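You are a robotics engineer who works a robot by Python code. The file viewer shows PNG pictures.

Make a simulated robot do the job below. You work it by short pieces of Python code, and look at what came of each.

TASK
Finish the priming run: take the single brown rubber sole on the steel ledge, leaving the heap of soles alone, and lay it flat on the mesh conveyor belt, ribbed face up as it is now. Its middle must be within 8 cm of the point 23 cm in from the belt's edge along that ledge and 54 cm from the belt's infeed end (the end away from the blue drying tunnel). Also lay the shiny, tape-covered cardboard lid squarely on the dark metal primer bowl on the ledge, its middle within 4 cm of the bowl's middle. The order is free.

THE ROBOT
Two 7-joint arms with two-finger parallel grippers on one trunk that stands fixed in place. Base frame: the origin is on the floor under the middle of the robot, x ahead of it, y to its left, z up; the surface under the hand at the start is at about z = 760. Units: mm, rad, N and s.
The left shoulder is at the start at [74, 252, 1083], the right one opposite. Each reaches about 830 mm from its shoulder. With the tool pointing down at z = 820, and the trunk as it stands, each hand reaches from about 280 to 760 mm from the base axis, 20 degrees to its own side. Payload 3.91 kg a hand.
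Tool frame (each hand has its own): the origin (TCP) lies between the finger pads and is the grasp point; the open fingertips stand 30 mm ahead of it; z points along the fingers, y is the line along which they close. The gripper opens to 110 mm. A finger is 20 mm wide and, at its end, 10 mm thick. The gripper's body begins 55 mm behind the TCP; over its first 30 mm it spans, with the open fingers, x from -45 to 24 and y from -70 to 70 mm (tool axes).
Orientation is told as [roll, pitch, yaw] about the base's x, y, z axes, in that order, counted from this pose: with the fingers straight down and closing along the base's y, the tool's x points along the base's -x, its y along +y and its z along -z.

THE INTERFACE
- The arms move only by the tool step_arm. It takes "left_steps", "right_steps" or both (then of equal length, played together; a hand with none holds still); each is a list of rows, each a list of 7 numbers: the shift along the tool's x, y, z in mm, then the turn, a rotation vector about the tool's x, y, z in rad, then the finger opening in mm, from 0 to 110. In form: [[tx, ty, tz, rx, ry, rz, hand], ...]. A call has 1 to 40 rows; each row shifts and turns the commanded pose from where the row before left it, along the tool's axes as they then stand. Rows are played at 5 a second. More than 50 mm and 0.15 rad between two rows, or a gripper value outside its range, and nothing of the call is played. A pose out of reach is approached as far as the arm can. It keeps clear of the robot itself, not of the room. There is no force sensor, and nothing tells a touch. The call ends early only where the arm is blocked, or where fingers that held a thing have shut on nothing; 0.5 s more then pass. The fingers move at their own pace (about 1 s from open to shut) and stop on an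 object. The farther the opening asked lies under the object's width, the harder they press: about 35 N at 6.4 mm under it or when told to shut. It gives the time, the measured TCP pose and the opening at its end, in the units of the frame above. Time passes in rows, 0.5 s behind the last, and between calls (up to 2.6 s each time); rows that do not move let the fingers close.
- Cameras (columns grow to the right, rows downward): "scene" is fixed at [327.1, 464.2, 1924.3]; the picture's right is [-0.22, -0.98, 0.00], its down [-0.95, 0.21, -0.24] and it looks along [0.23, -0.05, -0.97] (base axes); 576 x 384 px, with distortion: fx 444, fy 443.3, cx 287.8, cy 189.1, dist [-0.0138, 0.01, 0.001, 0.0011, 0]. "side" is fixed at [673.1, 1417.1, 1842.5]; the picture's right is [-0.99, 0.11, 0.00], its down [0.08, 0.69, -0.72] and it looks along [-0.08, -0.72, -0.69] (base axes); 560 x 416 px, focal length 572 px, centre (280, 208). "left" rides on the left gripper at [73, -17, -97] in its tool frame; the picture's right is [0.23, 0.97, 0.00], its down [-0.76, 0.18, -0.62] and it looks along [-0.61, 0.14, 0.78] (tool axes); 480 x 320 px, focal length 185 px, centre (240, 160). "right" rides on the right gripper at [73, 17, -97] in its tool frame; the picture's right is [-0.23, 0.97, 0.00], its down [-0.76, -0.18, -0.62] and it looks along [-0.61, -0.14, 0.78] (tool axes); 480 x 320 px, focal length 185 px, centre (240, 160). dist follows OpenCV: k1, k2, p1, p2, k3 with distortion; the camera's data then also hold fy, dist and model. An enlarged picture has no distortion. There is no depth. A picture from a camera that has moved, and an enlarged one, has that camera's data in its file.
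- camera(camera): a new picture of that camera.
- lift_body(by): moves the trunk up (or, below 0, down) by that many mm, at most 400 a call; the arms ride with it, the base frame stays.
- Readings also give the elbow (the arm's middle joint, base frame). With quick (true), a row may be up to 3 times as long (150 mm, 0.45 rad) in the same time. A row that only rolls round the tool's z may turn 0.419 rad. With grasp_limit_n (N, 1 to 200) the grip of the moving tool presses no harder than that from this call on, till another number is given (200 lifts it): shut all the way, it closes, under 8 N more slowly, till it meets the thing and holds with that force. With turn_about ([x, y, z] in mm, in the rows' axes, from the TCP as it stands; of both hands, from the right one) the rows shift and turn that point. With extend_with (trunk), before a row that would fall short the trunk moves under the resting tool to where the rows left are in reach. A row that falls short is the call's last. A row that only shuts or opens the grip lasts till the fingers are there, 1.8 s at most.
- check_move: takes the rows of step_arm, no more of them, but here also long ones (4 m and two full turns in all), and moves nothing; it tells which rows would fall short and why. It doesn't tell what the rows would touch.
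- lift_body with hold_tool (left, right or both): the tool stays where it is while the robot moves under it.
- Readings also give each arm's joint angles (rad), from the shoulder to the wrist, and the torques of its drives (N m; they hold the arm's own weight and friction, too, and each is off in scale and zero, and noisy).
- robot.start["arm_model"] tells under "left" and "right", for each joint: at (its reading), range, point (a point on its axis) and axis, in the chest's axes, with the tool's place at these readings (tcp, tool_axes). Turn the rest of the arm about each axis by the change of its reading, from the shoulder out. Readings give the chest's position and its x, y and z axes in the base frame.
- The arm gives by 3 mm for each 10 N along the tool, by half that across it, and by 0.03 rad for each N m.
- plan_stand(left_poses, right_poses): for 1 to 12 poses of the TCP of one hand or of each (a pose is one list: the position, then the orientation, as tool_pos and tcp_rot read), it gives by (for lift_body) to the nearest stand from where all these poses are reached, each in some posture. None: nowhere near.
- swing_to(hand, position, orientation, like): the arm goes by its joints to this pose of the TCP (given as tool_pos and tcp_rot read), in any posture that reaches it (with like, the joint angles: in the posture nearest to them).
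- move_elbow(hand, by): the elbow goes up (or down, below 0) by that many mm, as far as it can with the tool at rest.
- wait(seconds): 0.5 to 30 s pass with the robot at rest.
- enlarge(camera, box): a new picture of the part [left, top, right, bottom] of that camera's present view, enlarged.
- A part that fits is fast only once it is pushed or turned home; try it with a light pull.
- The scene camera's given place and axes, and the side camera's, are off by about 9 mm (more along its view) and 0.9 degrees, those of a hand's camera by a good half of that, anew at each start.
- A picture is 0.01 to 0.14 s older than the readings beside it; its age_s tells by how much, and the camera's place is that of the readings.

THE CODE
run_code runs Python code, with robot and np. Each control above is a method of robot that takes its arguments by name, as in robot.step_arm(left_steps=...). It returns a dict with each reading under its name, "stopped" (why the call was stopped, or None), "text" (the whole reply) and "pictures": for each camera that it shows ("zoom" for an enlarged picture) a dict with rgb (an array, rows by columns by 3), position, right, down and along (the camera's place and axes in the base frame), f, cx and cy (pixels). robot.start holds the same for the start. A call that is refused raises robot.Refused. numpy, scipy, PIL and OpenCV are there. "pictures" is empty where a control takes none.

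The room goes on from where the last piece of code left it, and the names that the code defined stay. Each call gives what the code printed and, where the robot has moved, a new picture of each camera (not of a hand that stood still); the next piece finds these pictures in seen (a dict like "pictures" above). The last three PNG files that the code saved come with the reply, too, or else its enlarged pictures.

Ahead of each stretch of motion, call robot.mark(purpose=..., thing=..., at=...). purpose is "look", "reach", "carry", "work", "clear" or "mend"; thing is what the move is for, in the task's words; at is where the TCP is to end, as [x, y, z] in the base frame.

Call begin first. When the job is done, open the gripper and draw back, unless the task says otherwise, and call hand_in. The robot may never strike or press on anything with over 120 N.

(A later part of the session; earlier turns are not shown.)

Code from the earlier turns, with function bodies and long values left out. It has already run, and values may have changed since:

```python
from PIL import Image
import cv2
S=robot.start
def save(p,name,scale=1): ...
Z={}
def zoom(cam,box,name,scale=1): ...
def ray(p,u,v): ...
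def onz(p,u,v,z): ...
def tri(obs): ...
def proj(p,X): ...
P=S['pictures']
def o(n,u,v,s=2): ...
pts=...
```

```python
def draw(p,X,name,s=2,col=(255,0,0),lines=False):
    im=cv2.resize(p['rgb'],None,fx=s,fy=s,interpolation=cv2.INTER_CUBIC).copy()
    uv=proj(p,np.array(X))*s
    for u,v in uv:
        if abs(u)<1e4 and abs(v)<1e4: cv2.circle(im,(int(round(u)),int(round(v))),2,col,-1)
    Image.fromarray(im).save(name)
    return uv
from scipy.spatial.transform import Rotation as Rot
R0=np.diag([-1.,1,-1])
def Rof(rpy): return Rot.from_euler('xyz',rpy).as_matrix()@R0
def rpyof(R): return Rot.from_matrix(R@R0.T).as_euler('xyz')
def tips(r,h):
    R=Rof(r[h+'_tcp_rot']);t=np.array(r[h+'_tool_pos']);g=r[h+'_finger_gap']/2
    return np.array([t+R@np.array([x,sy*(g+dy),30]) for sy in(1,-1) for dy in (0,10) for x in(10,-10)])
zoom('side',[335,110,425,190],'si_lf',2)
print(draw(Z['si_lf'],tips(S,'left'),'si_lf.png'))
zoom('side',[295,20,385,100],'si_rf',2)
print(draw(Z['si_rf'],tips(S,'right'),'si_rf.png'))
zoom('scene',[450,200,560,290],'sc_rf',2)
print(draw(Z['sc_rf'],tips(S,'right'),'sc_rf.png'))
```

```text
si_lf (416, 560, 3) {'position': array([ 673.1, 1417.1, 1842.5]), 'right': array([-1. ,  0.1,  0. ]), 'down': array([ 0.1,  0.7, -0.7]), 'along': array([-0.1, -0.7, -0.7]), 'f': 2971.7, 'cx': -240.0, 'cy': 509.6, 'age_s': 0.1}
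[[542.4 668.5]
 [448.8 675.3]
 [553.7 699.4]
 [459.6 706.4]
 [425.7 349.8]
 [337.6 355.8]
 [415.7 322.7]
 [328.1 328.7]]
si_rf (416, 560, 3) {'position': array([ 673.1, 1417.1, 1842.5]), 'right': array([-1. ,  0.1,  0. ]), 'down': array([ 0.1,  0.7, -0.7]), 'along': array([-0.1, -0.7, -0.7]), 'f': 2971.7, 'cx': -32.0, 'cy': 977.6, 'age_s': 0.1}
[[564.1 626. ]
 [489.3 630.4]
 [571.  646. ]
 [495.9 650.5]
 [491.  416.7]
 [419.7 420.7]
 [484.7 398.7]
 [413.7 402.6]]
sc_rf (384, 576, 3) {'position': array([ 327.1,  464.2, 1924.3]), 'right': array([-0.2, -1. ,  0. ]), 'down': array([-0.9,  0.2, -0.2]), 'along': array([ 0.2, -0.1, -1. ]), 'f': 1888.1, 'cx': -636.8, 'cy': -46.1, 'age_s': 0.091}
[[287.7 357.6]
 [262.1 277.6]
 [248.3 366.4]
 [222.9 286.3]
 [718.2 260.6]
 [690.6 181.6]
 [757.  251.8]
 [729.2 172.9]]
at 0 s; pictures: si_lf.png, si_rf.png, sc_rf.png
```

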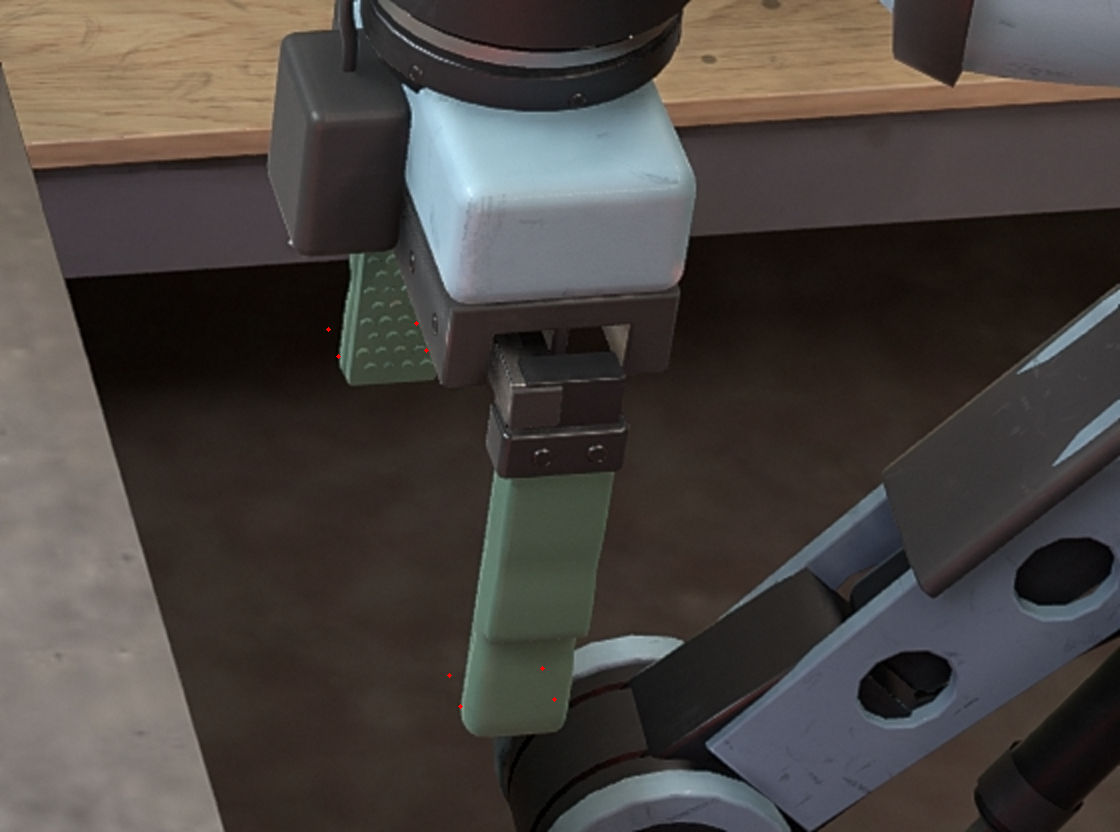

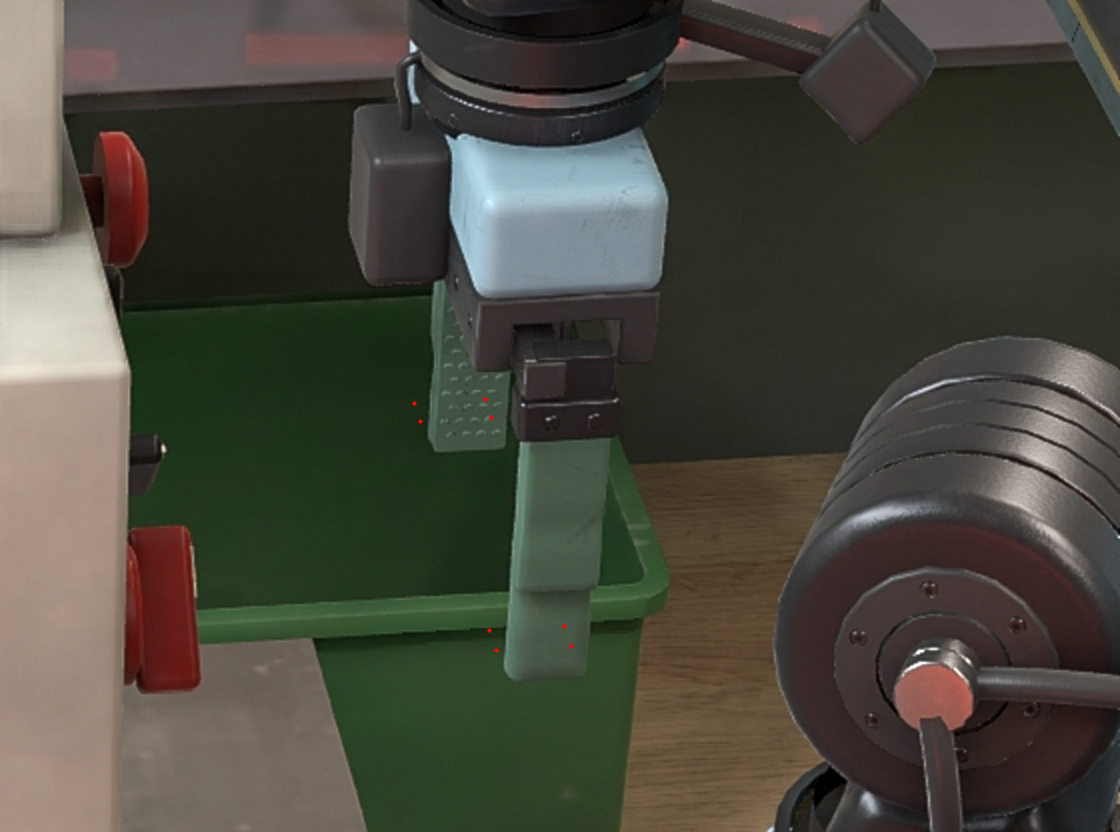

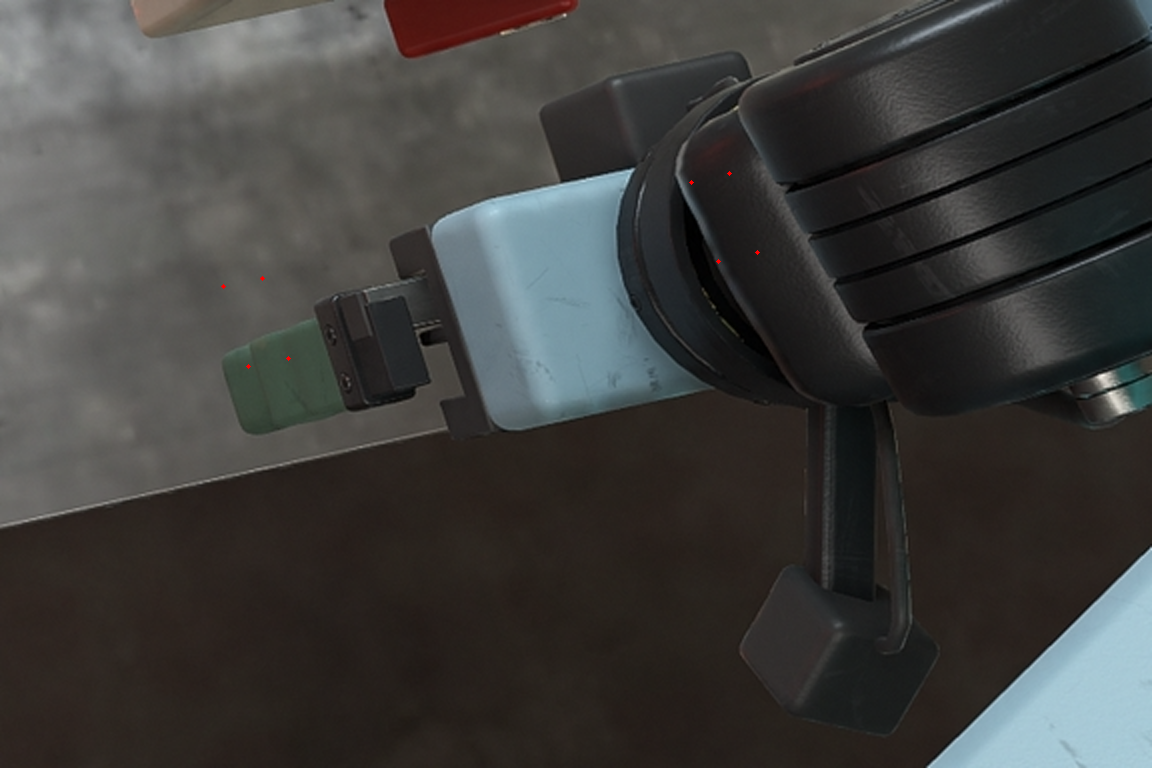

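```python
from scipy.optimize import least_squares
camof=lambda n:{'sc':'scene','si':'side','le':'left','ri':'right'}[n[:2]]
def get(n): return Z[n] if n in Z else P[n]
def corr(p,c):
    # c: 3 rot (cam axes), 3 shift (cam axes)
    Rm=np.stack([p['right'],p['down'],p['along']],1)
    R2=Rm@Rot.from_rotvec(c[:3]).as_matrix()
    q=dict(p);q['position']=np.array(p['position'])+Rm@c[3:];q['right'],q['down'],q['along']=R2.T
    return q
TL=tips(S,'left');TR=tips(S,'right')
known=[('si_lf',514/2,735/2,(TL[2]+TL[3])/2),('si_lf',347/2,386/2,TL[5]),('si_rf',546/2,680/2,(TR[2]+TR[3])/2),('si_rf',470/2,450/2,(TR[4]+TR[5])/2),('sc_rf',232/2,394/2,(TR[2]+TR[3])/2)]
def q(n,u,v,s=2): return (n,u/s,v/s)
free={
'brush_tip':[q('sc_sole',797,380),q('si_sole',556,262),q('ri_sole',508,210),q('left',301,180,2.5)],
'brush_far':[q('sc_sole',1049,295),q('si_sole',488,96),q('ri_sole',256,295),q('left',107,158,2.5)],
'brush_near':[q('sc_sole',1067,356),q('si_sole',546,94),q('ri_sole',249,240),q('left',94,113,2.5)],
'g1far':[q('sc_sole',547,396),q('si_sole',560,427),q('le_sole',158,262)],
'g1near':[q('sc_sole',549,431),q('si_sole',596,427),q('le_sole',167,211)],
'g9far':[q('sc_sole',302,367),q('si_sole',510,615),q('le_sole',491,443)],
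'toe':[q('sc_sole',78,462),q('le_sole',826,450)],
'lid_c1':[q('sc_lid',331,265),q('si_lid',395,594)],
}
cams=['scene','side','left','right']
def BA(free,known,plane=[]):
    names=list(free)
    X0=[tri([(get(n),u,v) for n,u,v in free[k]])[0] for k in names]
    def res(x):
        C={c:x[6*i:6*i+6] for i,c in enumerate(cams)}
        r=[]
        for c in cams:
            k=1 if c in('scene','side') else .55
            r+=list(C[c][:3]/(0.010*k))+list(C[c][3:]/(np.array([5,5,8])*k))
        def e(n,u,v,X,s):
            o_,d=ray(corr(get(n),C[camof(n)]),u,v);w=X-o_
            return list((w-d*(w@d))/s)
        for n,u,v,X in known: r+=e(n,u,v,X,1.0)
        zp=x[24];r.append((zp-760)/10)
        for i,k in enumerate(names):
            X=x[25+3*i:28+3*i]
            for n,u,v in free[k]: r+=e(n,u,v,X,1.0)
            if k in plane: r.append((X[2]-zp)/0.3)
        return np.array(r)
    sol=least_squares(res,np.r_[np.zeros(24),760,np.ravel(X0)],x_scale='jac',loss='soft_l1',f_scale=2)
    x=sol.x
    C={c:x[6*i:6*i+6] for i,c in enumerate(cams)}
    return C,{k:x[25+3*i:28+3*i] for i,k in enumerate(names)},x[24],sol
C,X,zp,sol=BA(free,known)
for c in C: print(c,np.degrees(C[c][:3]).round(2).tolist(),C[c][3:])
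for k in X: print(k,X[k])
print(sol.cost)
def cam(n): return corr(get(n),C[camof(n)])
def ortho(p,z,xr,yr,s=1):
    xs=np.arange(xr[1],xr[0],-1/s);ys=np.arange(yr[1],yr[0],-1/s)
    XX,YY=np.meshgrid(xs,ys,indexing='ij')
    uv=proj(p,np.stack([XX.ravel(),YY.ravel(),np.full(XX.size,z)],1))-0.5
    return cv2.remap(p['rgb'],uv[:,0].reshape(XX.shape).astype('f'),uv[:,1].reshape(XX.shape).astype('f'),cv2.INTER_CUBIC)
ims=[ortho(cam(n),760,(330,680),(30,630),1.3) for n in('sc_sole','si_sole','le_sole','ri_sole')]
Image.fromarray(np.vstack([np.hstack(ims[:2]),np.hstack(ims[2:])])).save('o.png')
```

```text
scene [0.58, -0.4, -0.62] [  1.5  -4.  -13.4]
side [0.34, -0.27, -0.12] [4.4 1.  1.8]
left [0.09, -0.13, 0.6] [-0.3 -2.   4.5]
right [0.23, -0.06, -0.12] [-1.1 -2.5 -2.2]
brush_tip [430.8 218.1 765.8]
brush_far [445.9  82.2 768.5]
brush_near [414.9  82.  766.4]
g1far [448.4 343.5 771.5]
g1near [431.2 346.1 772.3]
g9far [489.  461.4 770.7]
toe [464.7 580.  771.7]
lid_c1 [573.6 797.2 850.8]
11.012392626161109
at 0 s; pictures: o.png
```

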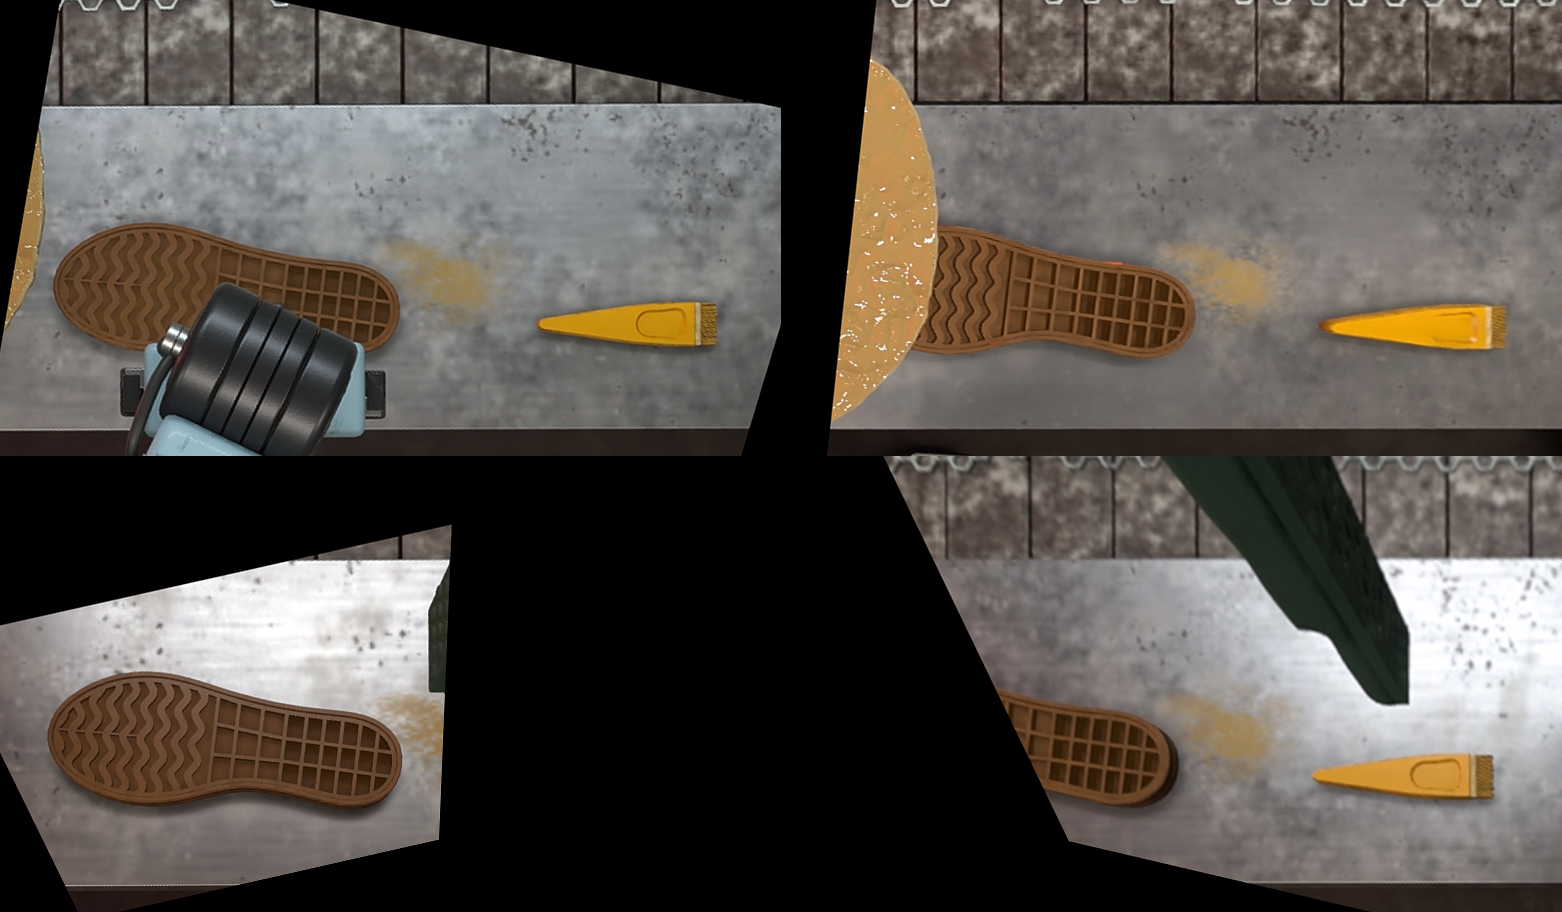

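```python
def lidmask(p):
    hsv=cv2.cvtColor(p['rgb'],cv2.COLOR_RGB2HSV)
    m=((hsv[...,0]>=12)&(hsv[...,0]<=26)&(hsv[...,1]>85)&(hsv[...,2]>90)).astype('uint8')
    m=cv2.morphologyEx(m,cv2.MORPH_CLOSE,np.ones((3,3)))
    m=cv2.morphologyEx(m,cv2.MORPH_OPEN,np.ones((3,3)))
    cs,_=cv2.findContours(m,cv2.RETR_EXTERNAL,cv2.CHAIN_APPROX_NONE)
    return max(cs,key=cv2.contourArea)[:,0,:]+0.5
rim={'sc_lid':[(358,350),(320,395),(298,450),(290,510),(298,570),(330,630),(385,676),(440,694),(500,697),(560,681),(608,652)],
     'si_lid':[(895,328),(930,385),(949,460),(935,535),(890,596),(820,643),(720,667),(630,657),(550,627),(495,588)],
     'le_lid':[(600,102),(660,96),(720,107),(770,143),(795,210),(785,265),(750,322),(690,375),(620,417),(555,441)]}
def rr(x):
    return [np.linalg.norm(onz(cam(n),u/2,v/2,x[2])[:2]-x[:2])-x[3] for n in rim for u,v in rim[n]]
s=least_squares(rr,[450,730,840,100]);print(s.x,np.array(rr(s.x)))
bowl=s.x
rows=[]
for z in (845,852):
    ims=[ortho(cam(n),z,(330,680),(560,860),1.6) for n in('sc_lid','si_lid','le_lid')]
    ct=np.array([onz(cam('sc_lid'),u,v,z) for u,v in lidmask(Z['sc_lid'])])
    M=cv2.moments(ct[:,:2].astype('f'));print(z,M['m10']/M['m00'],M['m01']/M['m00'],ct.min(0),ct.max(0),cv2.minAreaRect(ct[:,:2].astype('f')),cv2.minEnclosingCircle(ct[:,:2].astype('f')))
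    for im in ims:
        for x,y,_ in ct[::8]: cv2.circle(im,(int((860-y)*1.6+.5),int((680-x)*1.6+.5)),1,(0,255,255),-1)
        cv2.circle(im,(int((860-bowl[1])*1.6),int((680-bowl[0])*1.6)),int(bowl[3]*1.6),(0,255,0),1)
    rows.append(np.hstack(ims))
Image.fromarray(np.vstack(rows)).save('o.png')
im=ortho(cam('scene'),758,(250,1250),(-450,1100),1)
for x in range(300,1250,100): cv2.line(im,(0,1250-x),(1550,1250-x),(0,255,0),1);cv2.putText(im,str(x),(0,1250-x),0,.5,(255,255,0),1)
for y in range(-400,1100,100): cv2.line(im,(1100-y,0),(1100-y,1000),(0,255,0),1);cv2.putText(im,str(y),(1100-y,990),0,.5,(255,255,0),1)
Image.fromarray(im).save('map.png')
```

```text
[454.1 736.8 843.6  97.8] [-3.  -1.6 -1.9 -1.3  0.1  0.5  0.6 -0.3 -0.2 -0.4 -0.9 -0.1 -1.2 -1.1
 -1.2 -1.9 -1.2  0.3  0.7  2.   2.7  1.5  1.8  1.1 -0.3  0.2  1.8  2.7
  1.1  0.4 -0.8]
845 514.4151847642581 690.6996018091248 [366.2 586.6 845. ] [657.  799.8 845. ] ((512.818359375, 684.70849609375), (281.5700378417969, 203.96759033203125), 12.195181846618652) ((510.74200439453125, 703.7532958984375), 148.3125)
852 513.2178815052808 689.2387178272967 [366.  585.8 852. ] [654.9 797.7 852. ] ((511.63134765625, 683.2860717773438), (279.76715087890625, 202.66160583496094), 12.19517993927002) ((509.5682067871094, 702.2088012695312), 147.3628387451172)
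at 0 s; pictures: o.png, map.png
```

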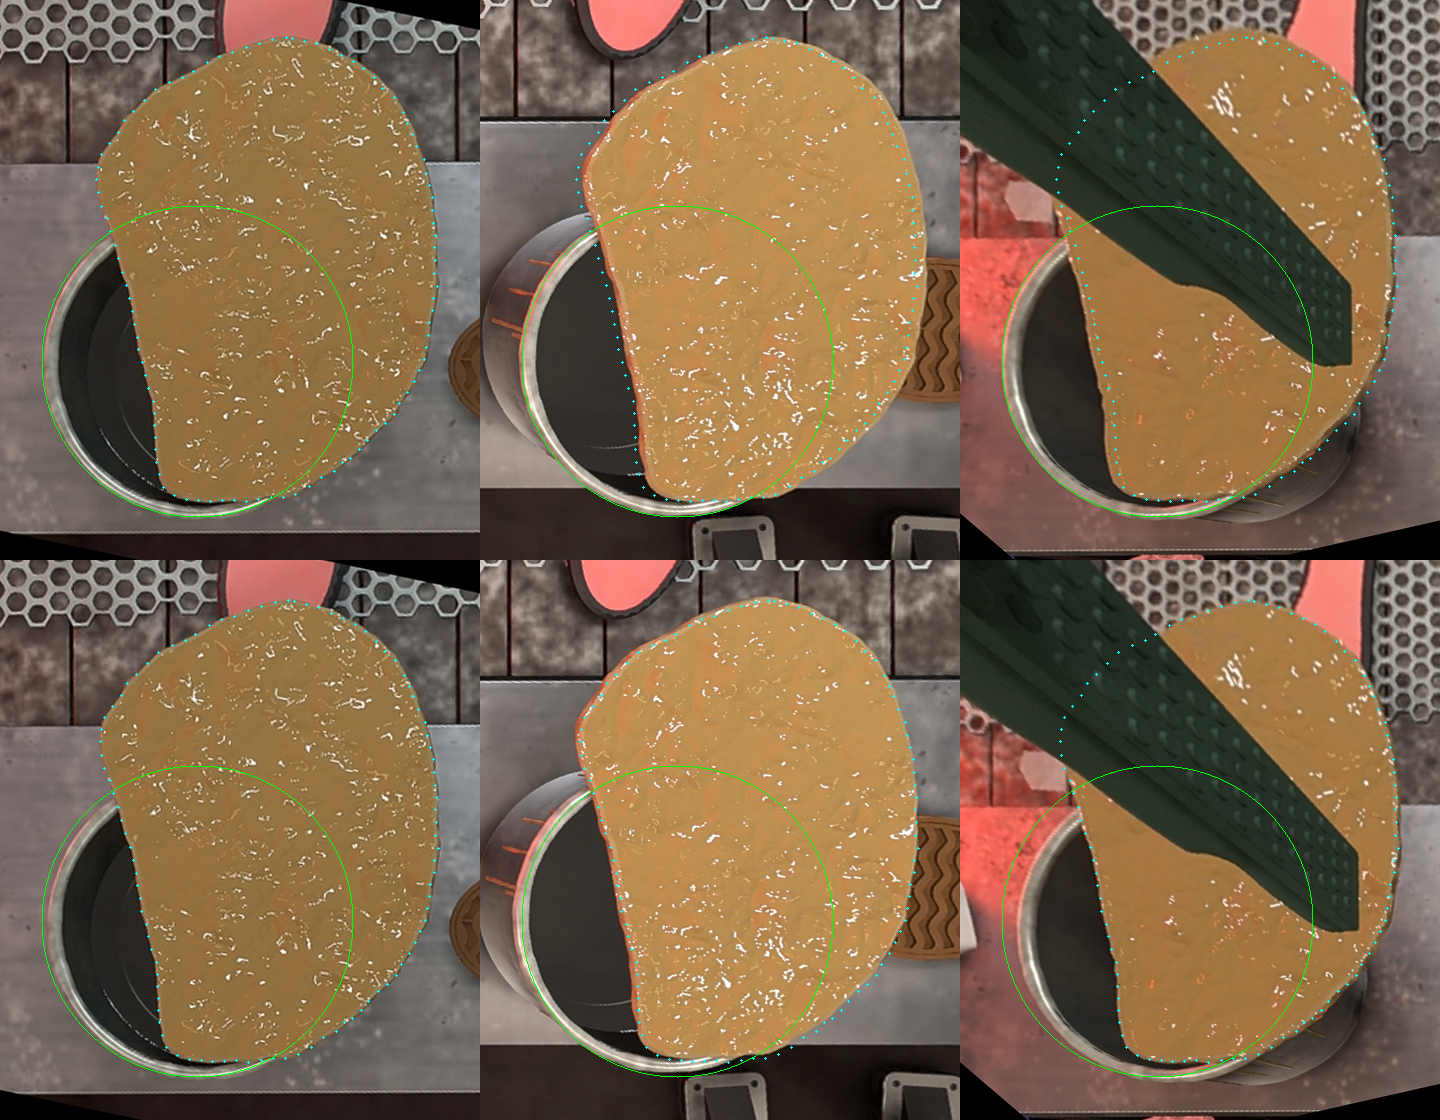

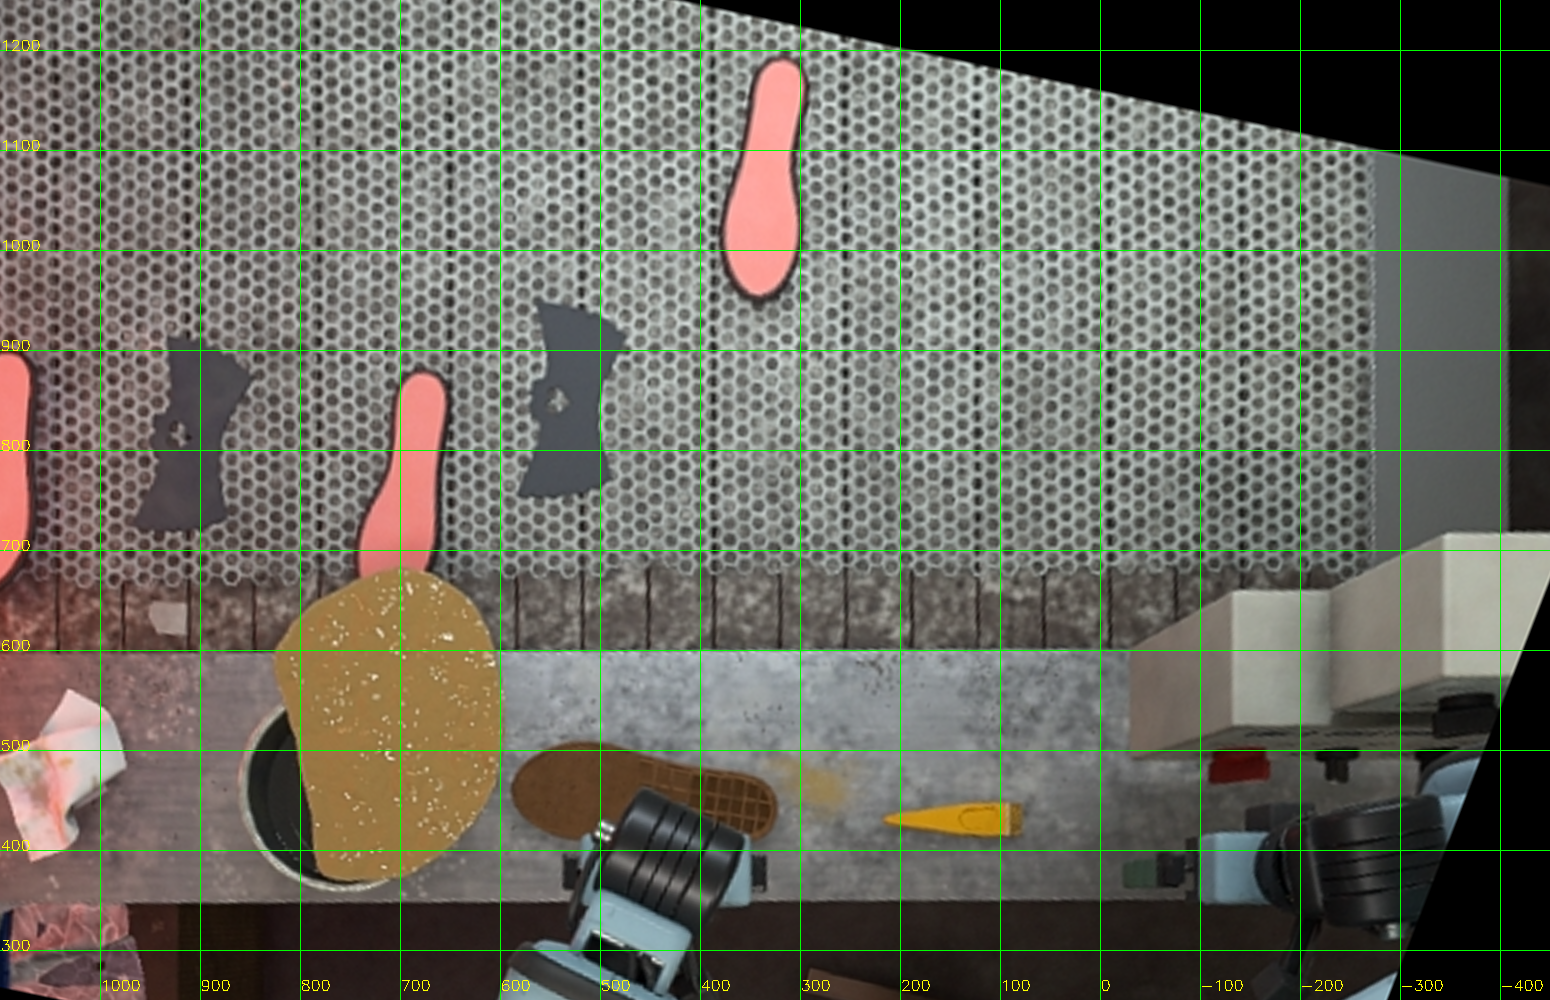

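```python
def solemask(p):
    hsv=cv2.cvtColor(p['rgb'],cv2.COLOR_RGB2HSV)
    m=((hsv[...,0]>=5)&(hsv[...,0]<=17)&(hsv[...,1]>110)&(hsv[...,2]>30)).astype('uint8')
    m=cv2.morphologyEx(m,cv2.MORPH_CLOSE,np.ones((3,3)));m=cv2.morphologyEx(m,cv2.MORPH_OPEN,np.ones((5,5)))
    cs,_=cv2.findContours(m,cv2.RETR_EXTERNAL,cv2.CHAIN_APPROX_NONE)
    return max(cs,key=cv2.contourArea)[:,0,:]+0.5
so=np.array([onz(cam('le_sole'),u,v,772) for u,v in solemask(Z['le_sole'])])[:,:2]
M=cv2.moments(so.astype('f'));sc=np.array([M['m10'],M['m01']])/M['m00'];ang=.5*np.arctan2(2*M['mu11'],M['mu20']-M['mu02'])
print(sc,np.degrees(ang),cv2.minAreaRect(so.astype('f')))
ax=np.array([np.cos(ang),np.sin(ang)]);nx=np.array([ax[1],-ax[0]])
a=(so-sc)@ax;b=(so-sc)@nx;print(a.min(),a.max())
for t in range(-120,121,10):
    m=abs(a-t)<1.5;print(t,round(b[m].min(),1),round(b[m].max(),1),round(np.ptp(b[m]),1),sc+ax*t+nx*(b[m].min()+b[m].max())/2)
for tilt in (0,15,25,35,45):
  for x in (790,820,845):
    r=robot.plan_stand(left_poses=[[x,260,790,0,-np.radians(tilt),0]])
    print(tilt,x,r['text'])
```

```text
[448.9 463.9] 84.27247931589586 ((444.3560791015625, 457.35791015625), (263.54144287109375, 94.68949890136719), 80.12158966064453)
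-139.35688182085218 124.83395083739772
-120 -30.1 32.5 62.6 [438.1 344.4]
-110 -33.0 34.4 67.4 [438.6 354.4]
-100 -34.2 30.8 65.0 [437.2 364.5]
-90 -34.0 31.3 65.3 [438.5 374.5]
-80 -32.5 30.4 63.0 [439.8 384.4]
-70 -31.0 31.5 62.5 [442.1 394.2]
-60 -29.7 31.8 61.5 [443.9 404.1]
-50 -28.5 31.0 59.5 [445.1 414. ]
-40 -27.9 33.2 61.1 [447.5 423.8]
-30 -28.1 34.2 62.3 [448.9 433.7]
-20 -29.4 35.5 64.9 [449.9 443.7]
-10 -32.0 37.1 69.1 [450.4 453.7]
0 -35.4 37.8 73.2 [450.1 463.8]
10 -38.7 38.6 77.3 [449.9 473.8]
20 -41.9 42.8 84.7 [451.3 483.7]
30 -44.6 44.7 89.3 [452.  493.7]
40 -46.0 41.5 87.6 [450.6 503.9]
50 -46.5 45.1 91.7 [453.2 513.7]
60 -46.2 45.2 91.5 [454.4 523.6]
70 -45.1 43.8 88.9 [455.2 533.6]
80 -43.2 45.9 89.1 [458.2 543.3]
90 -39.6 42.6 82.2 [459.4 553.3]
100 -35.5 37.5 73.0 [459.9 563.3]
110 -28.3 30.7 59.0 [461.  573.2]
120 -17.5 18.4 35.9 [461.3 583.2]
0 790 by: None
0 820 by: None
0 845 by: None
15 790 by: None
15 820 by: None
15 845 by: None
25 790 by: -300.0
25 820 by: None
25 845 by: None
35 790 by: -300.0
35 820 by: -300.0
35 845 by: None
45 790 by: -300.0
45 820 by: -300.0
45 845 by: -300.0
at 0 s; pictures: scene, side
```

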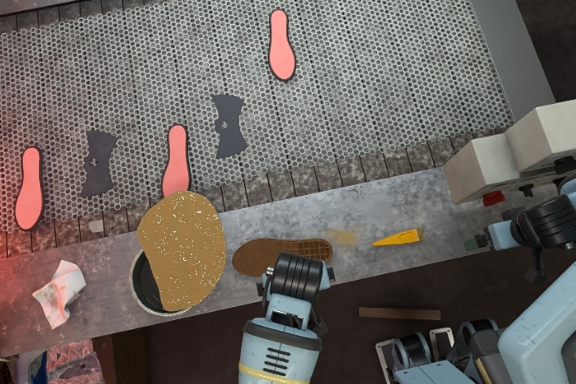

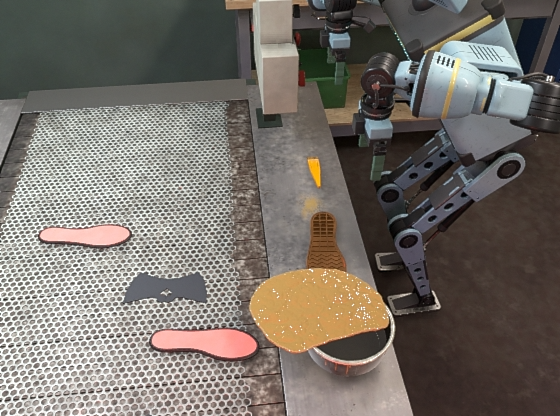

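```python
AM=S['arm_model']['left']
def fk(qv,r=S,h='left',full=False):
    A=S['arm_model'][h];R=np.eye(3);t=np.zeros(3);ps=[]
    for i in range(7):
        p=np.array(A['point'][i]);ax_=np.array(A['axis'][i]);ax_=ax_/np.linalg.norm(ax_)
        ps.append(R@p+t)
        Ri=Rot.from_rotvec(ax_*(qv[i]-A['at'][i])).as_matrix()
        t=t+R@(p-Ri@p);R=R@Ri
    Cx=np.array(r['chest axes']).T;cp=np.array(r['chest position'])
    pos=Cx@(R@np.array(A['tcp'])+t)+cp;Rt=Cx@R@np.array(A['tool_axes']).T
    if full: return pos,Rt,np.array([Cx@p+cp for p in ps])
    return pos,Rt
print(fk(S['left_joint angles'],full=True))
def ik(pos,R,q0,r=S,w=3):
    lo,hi=np.array(AM['range']).T
    def f(qv):
        p,Rt=fk(qv,r);return np.r_[p-pos,300*Rot.from_matrix(Rt@R.T).as_rotvec(),w*(qv-q0)]
    s=least_squares(f,np.clip(q0,lo+1e-3,hi-1e-3),bounds=(lo,hi));return s.x,np.linalg.norm(s.fun[:6])
def rows_of(p0,R_0,poses):
    rows=[];p=np.array(p0,float);R=R_0
    for pp,RR,g in poses:
        rows.append([float(v) for v in np.r_[R.T@(pp-p),Rot.from_matrix(R.T@RR).as_rotvec(),g]]);p=np.array(pp,float);R=RR
    return rows
def RR(tilt,yaw): return Rof([0,-np.radians(tilt),np.radians(yaw)])
p0=np.array(S['left_tool_pos']);Rs=Rof(S['left_tcp_rot'])
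for tilt in (15,25,35,45):
  for x in (730,750,770,790,810):
    r=robot.check_move(left_steps=rows_of(p0,Rs,[(np.array([x,260,788.]),RR(tilt,0),110)]))
    print(tilt,x,round(ik(np.array([x,260,788.]),RR(tilt,0),np.array(S['left_joint angles']))[1],1),r['text'][:300].replace('\n',' | '))
```

```text
(array([ 365.2,  441.3, 1061.2]), array([[-1., -0.,  0.],
       [-0.,  1.,  0.],
       [-0.,  0., -1.]]), array([[  74.5,  182.1, 1082.9],
       [  74.5,  252.1, 1082.9],
       [  66.6,  342.2, 1125.4],
       [  77.4,  551.4, 1231.5],
       [ 177. ,  532.1, 1247.8],
       [ 364.9,  440.9, 1251.3],
       [ 365. ,  441. , 1196.3]]))
15 730 39.9 left hand would fall short: row 1 (row 1: joint 1, 2 at its end (1 is at the shoulder); short by 59.0 mm and 0.017 rad; another posture of the arm reaches the last pose; with extend_with the robot looks for a place from which the rows are in reach)
15 750 55.5 left hand would fall short: row 1 (row 1: joint 1, 2 at its end (1 is at the shoulder); short by 79.0 mm and 0.035 rad; another posture of the arm reaches the last pose; with extend_with the robot looks for a place from which the rows are in reach)
15 770 71.3 left hand would fall short: row 1 (row 1: joint 2 at its end (1 is at the shoulder); short by 101.0 mm and 0.052 rad; the last pose is in reach with the trunk moved by -50.0 mm; with extend_with the robot looks for a place from which the rows are in reach)
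15 790 87.3 left hand would fall short: row 1 (row 1: joint 2 at its end (1 is at the shoulder); short by 123.0 mm and 0.07 rad; the last pose is in reach with the trunk moved by -150.0 mm; with extend_with the robot looks for a place from which the rows are in reach)
15 810 103.5 left hand would fall short: row 1 (row 1: joint 2 at its end (1 is at the shoulder); short by 143.0 mm and 0.07 rad; the last pose is in reach with the trunk moved by -250.0 mm; with extend_with the robot looks for a place from which the rows are in reach)
25 730 18.9 left hand would fall short: row 1 (row 1: joint 1, 2 at its end (1 is at the shoulder); short by 28.0 mm and 0.017 rad; another posture of the arm reaches the last pose; with extend_with the robot looks for a place from which the rows are in reach)
25 750 34.4 left hand would fall short: row 1 (row 1: joint 1, 2 at its end (1 is at the shoulder); short by 48.0 mm and 0.035 rad; another posture of the arm reaches the last pose; with extend_with the robot looks for a place from which the rows are in reach)
25 770 50.2 left hand would fall short: row 1 (row 1: joint 1, 2 at its end (1 is at the shoulder); short by 71.0 mm and 0.052 rad; another posture of the arm reaches the last pose; with extend_with the robot looks for a place from which the rows are in reach)
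25 790 66.2 left hand would fall short: row 1 (row 1: joint 1, 2 at its end (1 is at the shoulder); short by 93.0 mm and 0.07 rad; the last pose is in reach with the trunk moved by -50.0 mm; with extend_with the robot looks for a place from which the rows are in reach)
25 810 82.5 left hand would fall short: row 1 (row 1: joint 1, 2 at its end (1 is at the shoulder); short by 115.0 mm and 0.087 rad; the last pose is in reach with the trunk moved by -100.0 mm; with extend_with the robot looks for a place from which the rows are in reach)
35 730 1.6 left hand would fall short: row 1 (row 1: joint 1, 2 at its end (1 is at the shoulder); short by 4.0 mm and 0.0 rad; another posture of the arm reaches the last pose; with extend_with the robot looks for a place from which the rows are in reach)
35 750 16.9 left hand would fall short: row 1 (row 1: joint 1, 2 at its end (1 is at the shoulder); short by 24.0 mm and 0.035 rad; another posture of the arm reaches the last pose; with extend_with the robot looks for a place from which the rows are in reach)
35 770 32.5 left hand would fall short: row 1 (row 1: joint 1, 2 at its end (1 is at the shoulder); short by 44.0 mm and 0.052 rad; another posture of the arm reaches the last pose; with extend_with the robot looks for a place from which the rows are in reach)
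35 790 48.5 left hand would fall short: row 1 (row 1: joint 1, 2 at its end (1 is at the shoulder); short by 66.0 mm and 0.07 rad; another posture of the arm reaches the last pose; with extend_with the robot looks for a place from which the rows are in reach)
35 810 64.7 left hand would fall short: row 1 (row 1: joint 1, 2 at its end (1 is at the shoulder); short by 87.0 mm and 0.087 rad; another posture of the arm reaches the last pose; with extend_with the robot looks for a place from which the rows are in reach)
45 730 0.2 every row is in reach
45 750 4.4 left hand would fall short: row 1 (row 1: joint 1, 2 at its end (1 is at the shoulder); short by 7.0 mm and 0.0 rad; another posture of the arm reaches the last pose; with extend_with the robot looks for a place from which the rows are in reach)
45 770 19.7 left hand would fall short: row 1 (row 1: joint 1, 2 at its end (1 is at the shoulder); short by 25.0 mm and 0.035 rad; another posture of the arm reaches the last pose; with extend_with the robot looks for a place from which the rows are in reach)
45 790 35.4 left hand would fall short: row 1 (row 1: joint 1, 2 at its end (1 is at the shoulder); short by 45.0 mm and 0.07 rad; another posture of the arm reaches the last pose; with extend_with the robot looks for a place from which the rows are in reach)
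45 810 51.5 left hand would fall short: row 1 (row 1: joint 1, 2 at its end (1 is at the shoulder); short by 66.0 mm and 0.087 rad; another posture of the arm reaches the last pose; with extend_with the robot looks for a place from which the rows are in reach)
at 0 s; pictures: scene, side
```

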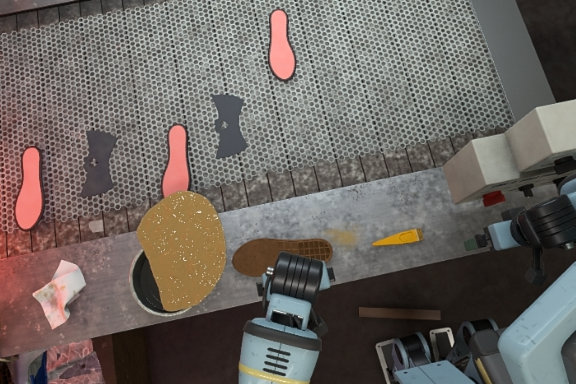

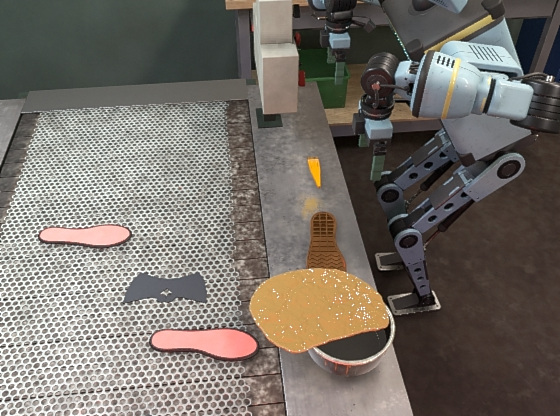

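```python
np.set_printoptions(precision=2,suppress=True)
q0=np.array(S['left_joint angles'])
def tcp_for(cxy,tilt,yaw,zlow):
    R=RR(tilt,yaw);t=np.radians(tilt)
    tip=np.r_[cxy,zlow+10*np.sin(t)]
    return tip-30*R[:,2],R
for tilt in (30,35):
    g,Rg=tcp_for([444.5,412],tilt,82,761.5)
    pl,Rp=tcp_for([795,255],tilt,0,761.5)
    pre=g+np.array([0,0,70.])
    poses=[(pre,Rg,90),(g,Rg,90),(pre,Rg,50),(pl+[0,0,50],Rp,50),(pl,Rp,50)]
    print(tilt,g,pl,robot.check_move(left_steps=rows_of(p0,Rs,poses))['text'])
    qq=q0.copy();pp,Rr=p0,Rs
    for P1,R1,_ in poses:
        for s_ in np.linspace(0,1,11)[1:]:
            qq,e=ik(pp+(P1-pp)*s_,Rr@Rot.from_rotvec(Rot.from_matrix(Rr.T@R1).as_rotvec()*s_).as_matrix(),qq)
        pp,Rr=P1,R1
        print(qq,round(e,1),fk(qq,full=True)[2][3])
    qq,e=ik(pl,Rp,np.array([1.8,.2,-1,.5,1,-.5,0]));print('nat',qq,e,fk(qq,full=True)[2][3])
```

```text
30 [442.41 397.15 792.48] [780.   255.   792.48] left hand would fall short: row 4, 5 (row 4: joint 1, 2 at its end (1 is at the shoulder); short by 61.0 mm and 0.227 rad; another posture of the arm reaches the last pose; with extend_with the robot looks for a place from which the rows are in reach)
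[-0.23  2.48  0.29  2.13  1.47 -1.13  2.61] 0.0 [ 281.76  449.63 1255.1 ]
[-0.45  2.51  0.3   2.07  1.32 -1.05  2.75] 0.0 [ 319.25  440.23 1210.67]
[-0.23  2.48  0.29  2.13  1.46 -1.13  2.61] 0.0 [ 281.7   449.85 1254.91]
[-1.15  2.57  1.55  1.11  1.2  -0.95  0.66] 40.8 [ 367.6   408.23 1046.5 ]
[-1.15  2.57  1.39  1.11  1.23 -0.81  0.71] 49.6 [ 366.8   408.62 1042.03]
nat [ 1.77  0.3  -1.11  0.68  0.92 -1.03  0.37] 0.0745278580020006 [385.64 324.54 985.16]
35 [442.11 394.96 791.81] [777.79 255.   791.81] left hand would fall short: row 4, 5 (row 4: joint 1, 2 at its end (1 is at the shoulder); short by 47.0 mm and 0.175 rad; another posture of the arm reaches the last pose; with extend_with the robot looks for a place from which the rows are in reach)
[-0.28  2.52  0.32  2.14  1.42 -1.2   2.68] 0.0 [ 294.48  439.05 1251.07]
[-0.49  2.55  0.32  2.07  1.29 -1.13  2.82] 0.0 [ 330.9   428.56 1204.32]
[-0.28  2.52  0.32  2.14  1.42 -1.2   2.68] 0.0 [ 294.45  439.23 1250.92]
[-1.15  2.57  1.52  1.13  1.13 -0.88  0.73] 29.5 [ 367.46  408.26 1045.58]
[-1.15  2.57  1.36  1.13  1.14 -0.75  0.81] 39.6 [ 366.58  408.77 1041.09]
nat [ 1.71  0.37 -1.11  0.83  0.83 -0.98  0.47] 0.08542412936664448 [374.9  346.13 970.98]
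at 0 s; pictures: scene, side
```

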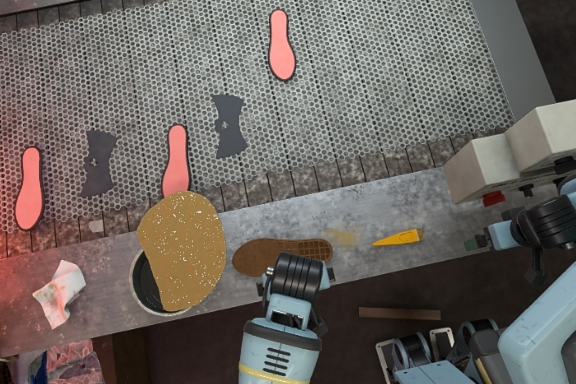

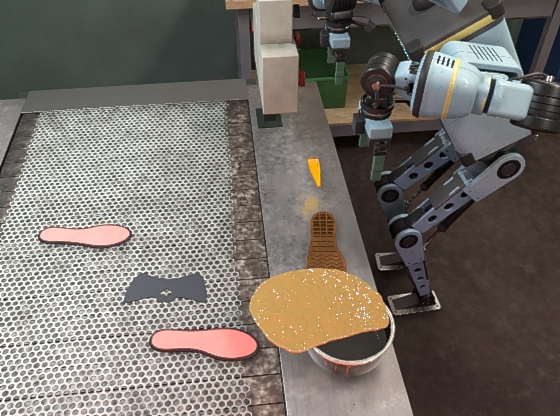

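```python
TILT=32
g,Rg=tcp_for([444.5,412],TILT,82,761.5)
pre=g+np.array([0,0,50.])-40*Rg[:,2]
print(pre)
lo,hi=np.array(AM['range']).T
def ikfix(pos,R,qs,i,val):
    def f(qv):
        p,Rt=fk(qv);return np.r_[p-pos,300*Rot.from_matrix(Rt@R.T).as_rotvec(),100*(qv[i]-val)]
    s=least_squares(f,np.clip(qs,lo+1e-3,hi-1e-3),bounds=(lo,hi));return s.x,np.linalg.norm(s.fun)
cands=[]
qs=np.array([1.2,.7,-.8,2,1,-1,2])
for j1 in (0.6,0.8,1.0,1.2,1.4,1.6,1.8,2.0,2.3):
    qq,e=ikfix(pre,Rg,qs,0,j1)
    path=[fk(q0+(qq-q0)*s_,full=True) for s_ in np.linspace(0,1,9)]
    T=np.array([a[0] for a in path]);d=(pre-p0)/np.linalg.norm(pre-p0)
    dev=np.linalg.norm((T-p0)-np.outer((T-p0)@d,d),axis=1).max()
    print(qq,round(e,1),'elbow',path[-1][2][3],'dev',round(dev),'len',round(np.linalg.norm(np.diff(T,axis=0),axis=1).sum()));print('   ',T.round(0).tolist())
    cands.append(qq)
```

```text
[439.34 375.27 876.16]
[ 1.06  1.11 -0.59  2.26  0.76 -2.01  2.13] 78.7 elbow [178.05 542.24 953.6 ] dev 95 len 275
    [[365.0, 441.0, 1061.0], [363.0, 465.0, 1025.0], [363.0, 481.0, 990.0], [367.0, 488.0, 956.0], [373.0, 486.0, 924.0], [383.0, 477.0, 897.0], [395.0, 461.0, 875.0], [409.0, 438.0, 858.0], [424.0, 409.0, 849.0]]
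[ 1.19  1.12 -0.72  2.23  0.81 -2.01  2.18] 66.9 elbow [191.41 542.51 966.2 ] dev 95 len 282
    [[365.0, 441.0, 1061.0], [362.0, 467.0, 1026.0], [361.0, 482.0, 990.0], [364.0, 489.0, 955.0], [371.0, 487.0, 924.0], [382.0, 476.0, 896.0], [396.0, 458.0, 875.0], [412.0, 434.0, 860.0], [429.0, 403.0, 852.0]]
[ 1.32  1.12 -0.86  2.21  0.86 -2.01  2.22] 55.3 elbow [204.74 541.97 979.76] dev 96 len 288
    [[365.0, 441.0, 1061.0], [360.0, 468.0, 1026.0], [359.0, 484.0, 990.0], [362.0, 489.0, 954.0], [369.0, 486.0, 922.0], [381.0, 474.0, 895.0], [396.0, 455.0, 875.0], [414.0, 429.0, 861.0], [433.0, 397.0, 855.0]]
[ 1.46  1.12 -1.01  2.19  0.91 -2.01  2.28] 43.5 elbow [217.73 540.57 994.08] dev 96 len 294
    [[365.0, 441.0, 1061.0], [359.0, 469.0, 1026.0], [357.0, 484.0, 989.0], [359.0, 489.0, 953.0], [367.0, 484.0, 921.0], [380.0, 470.0, 894.0], [396.0, 450.0, 874.0], [416.0, 423.0, 862.0], [437.0, 392.0, 859.0]]
[ 1.6   1.11 -1.15  2.18  0.96 -2.01  2.32] 31.2 elbow [ 229.98  538.4  1008.86] dev 95 len 297
    [[365.0, 441.0, 1061.0], [358.0, 469.0, 1025.0], [354.0, 484.0, 987.0], [357.0, 488.0, 951.0], [365.0, 480.0, 918.0], [379.0, 465.0, 892.0], [397.0, 443.0, 874.0], [417.0, 416.0, 864.0], [439.0, 386.0, 864.0]]
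[ 1.72  1.1  -1.28  2.17  1.01 -2.01  2.37] 18.4 elbow [ 241.    535.64 1023.69] dev 93 len 299
    [[365.0, 441.0, 1061.0], [356.0, 470.0, 1025.0], [352.0, 484.0, 986.0], [355.0, 485.0, 949.0], [364.0, 476.0, 916.0], [378.0, 458.0, 890.0], [396.0, 435.0, 874.0], [418.0, 409.0, 866.0], [440.0, 381.0, 869.0]]
[ 1.83  1.09 -1.4   2.16  1.06 -2.01  2.41] 4.8 elbow [ 250.38  532.6  1038.09] dev 90 len 300
    [[365.0, 441.0, 1061.0], [355.0, 470.0, 1024.0], [351.0, 483.0, 984.0], [353.0, 482.0, 946.0], [363.0, 470.0, 914.0], [377.0, 451.0, 889.0], [396.0, 427.0, 874.0], [417.0, 402.0, 869.0], [440.0, 377.0, 874.0]]
[ 2.    1.08 -1.59  2.16  1.12 -1.95  2.46] 0.0 elbow [ 255.64  532.06 1062.1 ] dev 87 len 299
    [[365.0, 441.0, 1061.0], [354.0, 470.0, 1023.0], [350.0, 481.0, 982.0], [353.0, 477.0, 943.0], [363.0, 462.0, 910.0], [378.0, 441.0, 886.0], [397.0, 417.0, 872.0], [418.0, 394.0, 869.0], [439.0, 375.0, 876.0]]
[ 2.3   1.05 -1.95  2.16  1.21 -1.8   2.53] 0.0 elbow [ 261.85  527.62 1107.59] dev 81 len 299
    [[365.0, 441.0, 1061.0], [353.0, 469.0, 1020.0], [350.0, 476.0, 975.0], [356.0, 465.0, 933.0], [368.0, 443.0, 899.0], [384.0, 417.0, 877.0], [402.0, 393.0, 865.0], [420.0, 378.0, 865.0], [439.0, 375.0, 876.0]]
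at 0 s; pictures: none, as the robot has not moved
```

```python
TILT=30
g,Rg=tcp_for([444.5,412],TILT,82,761.5)
pre=g+np.array([0,0,50.])-30*Rg[:,2]
qq,e=ikfix(pre,Rg,cands[-1],0,2.2);print(qq,e)
robot.mark(purpose='reach',thing='brown rubber sole',at=[float(v) for v in g])
r=robot.swing_to(hand='left',position=[float(v) for v in pre],orientation=[float(v) for v in rpyof(Rg)],like=[float(v) for v in qq])
print(r['text'])
```

```text
[ 2.2   1.1  -1.84  2.15  1.18 -1.81  2.47] 3.1797767204808143e-13
time_s: 4.0
left_tool_pos: [440.3, 382.4, 868.8]
left_tcp_rot: [0.001, -0.522, 1.43]
left_finger_gap: 110.1
left_joint angles: [2.112, 1.107, -1.744, 2.147, 1.154, -1.84, 2.457]
left_joint torques: [13.49, 1.4, 7.34, -0.46, -0.28, -0.52, -0.13]
left_elbow: [247.0, 534.2, 1080.8]
right_tool_pos: [365.6, 14.4, 1038.1]
right_tcp_rot: [0.002, -0.001, -0.003]
right_finger_gap: 110.2
right_joint angles: [2.363, 0.195, -1.368, 1.906, -1.251, 1.717, -1.381]
right_joint torques: [14.42, 2.5, 7.53, -2.19, -0.08, 0.07, 0.0]
right_elbow: [395.1, -289.2, 1171.1]
trunk travel left (down, up): [-347.0, 167.0]
chest position: [56.9, -1.0, 1095.3]
chest axes: [[0.8584, 0.0, -0.513], [0.0, 1.0, 0.0], [0.513, 0.0, 0.8584]]
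at 4 s; pictures: scene, left, side
```

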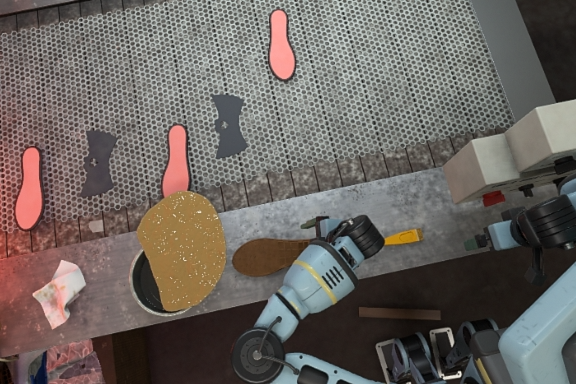

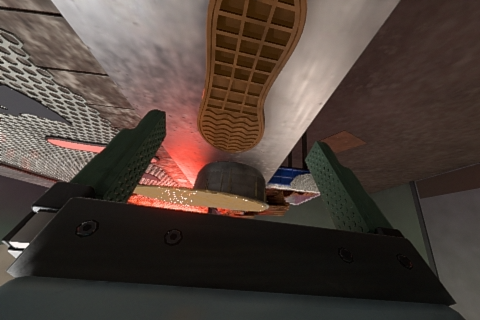

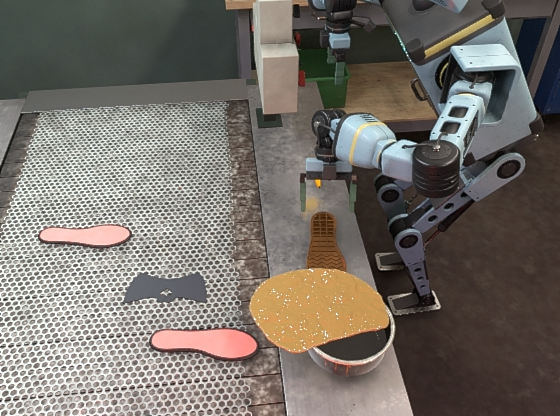

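```python
r1=r
zoom('left',[120,0,360,160],'le_pre',2)
zoom('left',[120,130,300,250],'le_pre2',2)
zoom('side',[280,165,380,275],'si_pre',2)
draw(cam('le_pre'),np.vstack([np.c_[so[::6],np.full(len(so[::6]),772)],[X['g1far'],X['g1near'],X['g9far'],X['toe']],[[350,y,760] for y in range(300,900,20)],[[600,y,760] for y in range(300,900,20)]]),'le_pre.png',col=(0,255,255))
print(draw(cam('si_pre'),tips(r1,'left'),'si_pre.png'))
```

```text
le_pre (320, 480, 3) {'position': array([440.8, 269.5, 914.6]), 'right': array([-0.99, -0.06, -0.11]), 'down': array([-0.13,  0.37,  0.92]), 'along': array([-0.01,  0.93, -0.37]), 'f': 369.2, 'cx': 240.0, 'cy': 320.0, 'age_s': 0.098}
le_pre2 (320, 480, 3) {'position': array([440.8, 269.5, 914.6]), 'right': array([-0.99, -0.06, -0.11]), 'down': array([-0.13,  0.37,  0.92]), 'along': array([-0.01,  0.93, -0.37]), 'f': 492.2, 'cx': 320.0, 'cy': 80.0, 'age_s': 0.098}
si_pre (416, 560, 3) {'position': array([ 673.1, 1417.1, 1842.5]), 'right': array([-0.99,  0.11,  0.  ]), 'down': array([ 0.08,  0.69, -0.72]), 'along': array([-0.08, -0.72, -0.69]), 'f': 2161.2, 'cx': 90.9, 'cy': 162.6, 'age_s': 0.102}
[[700.31 347.11]
 [705.51 361.64]
 [730.25 347.76]
 [735.85 362.29]
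 [371.46 340.05]
 [372.19 354.45]
 [341.66 339.41]
 [341.98 353.8 ]]
at 4 s; pictures: le_pre2.png, le_pre.png, si_pre.png
```

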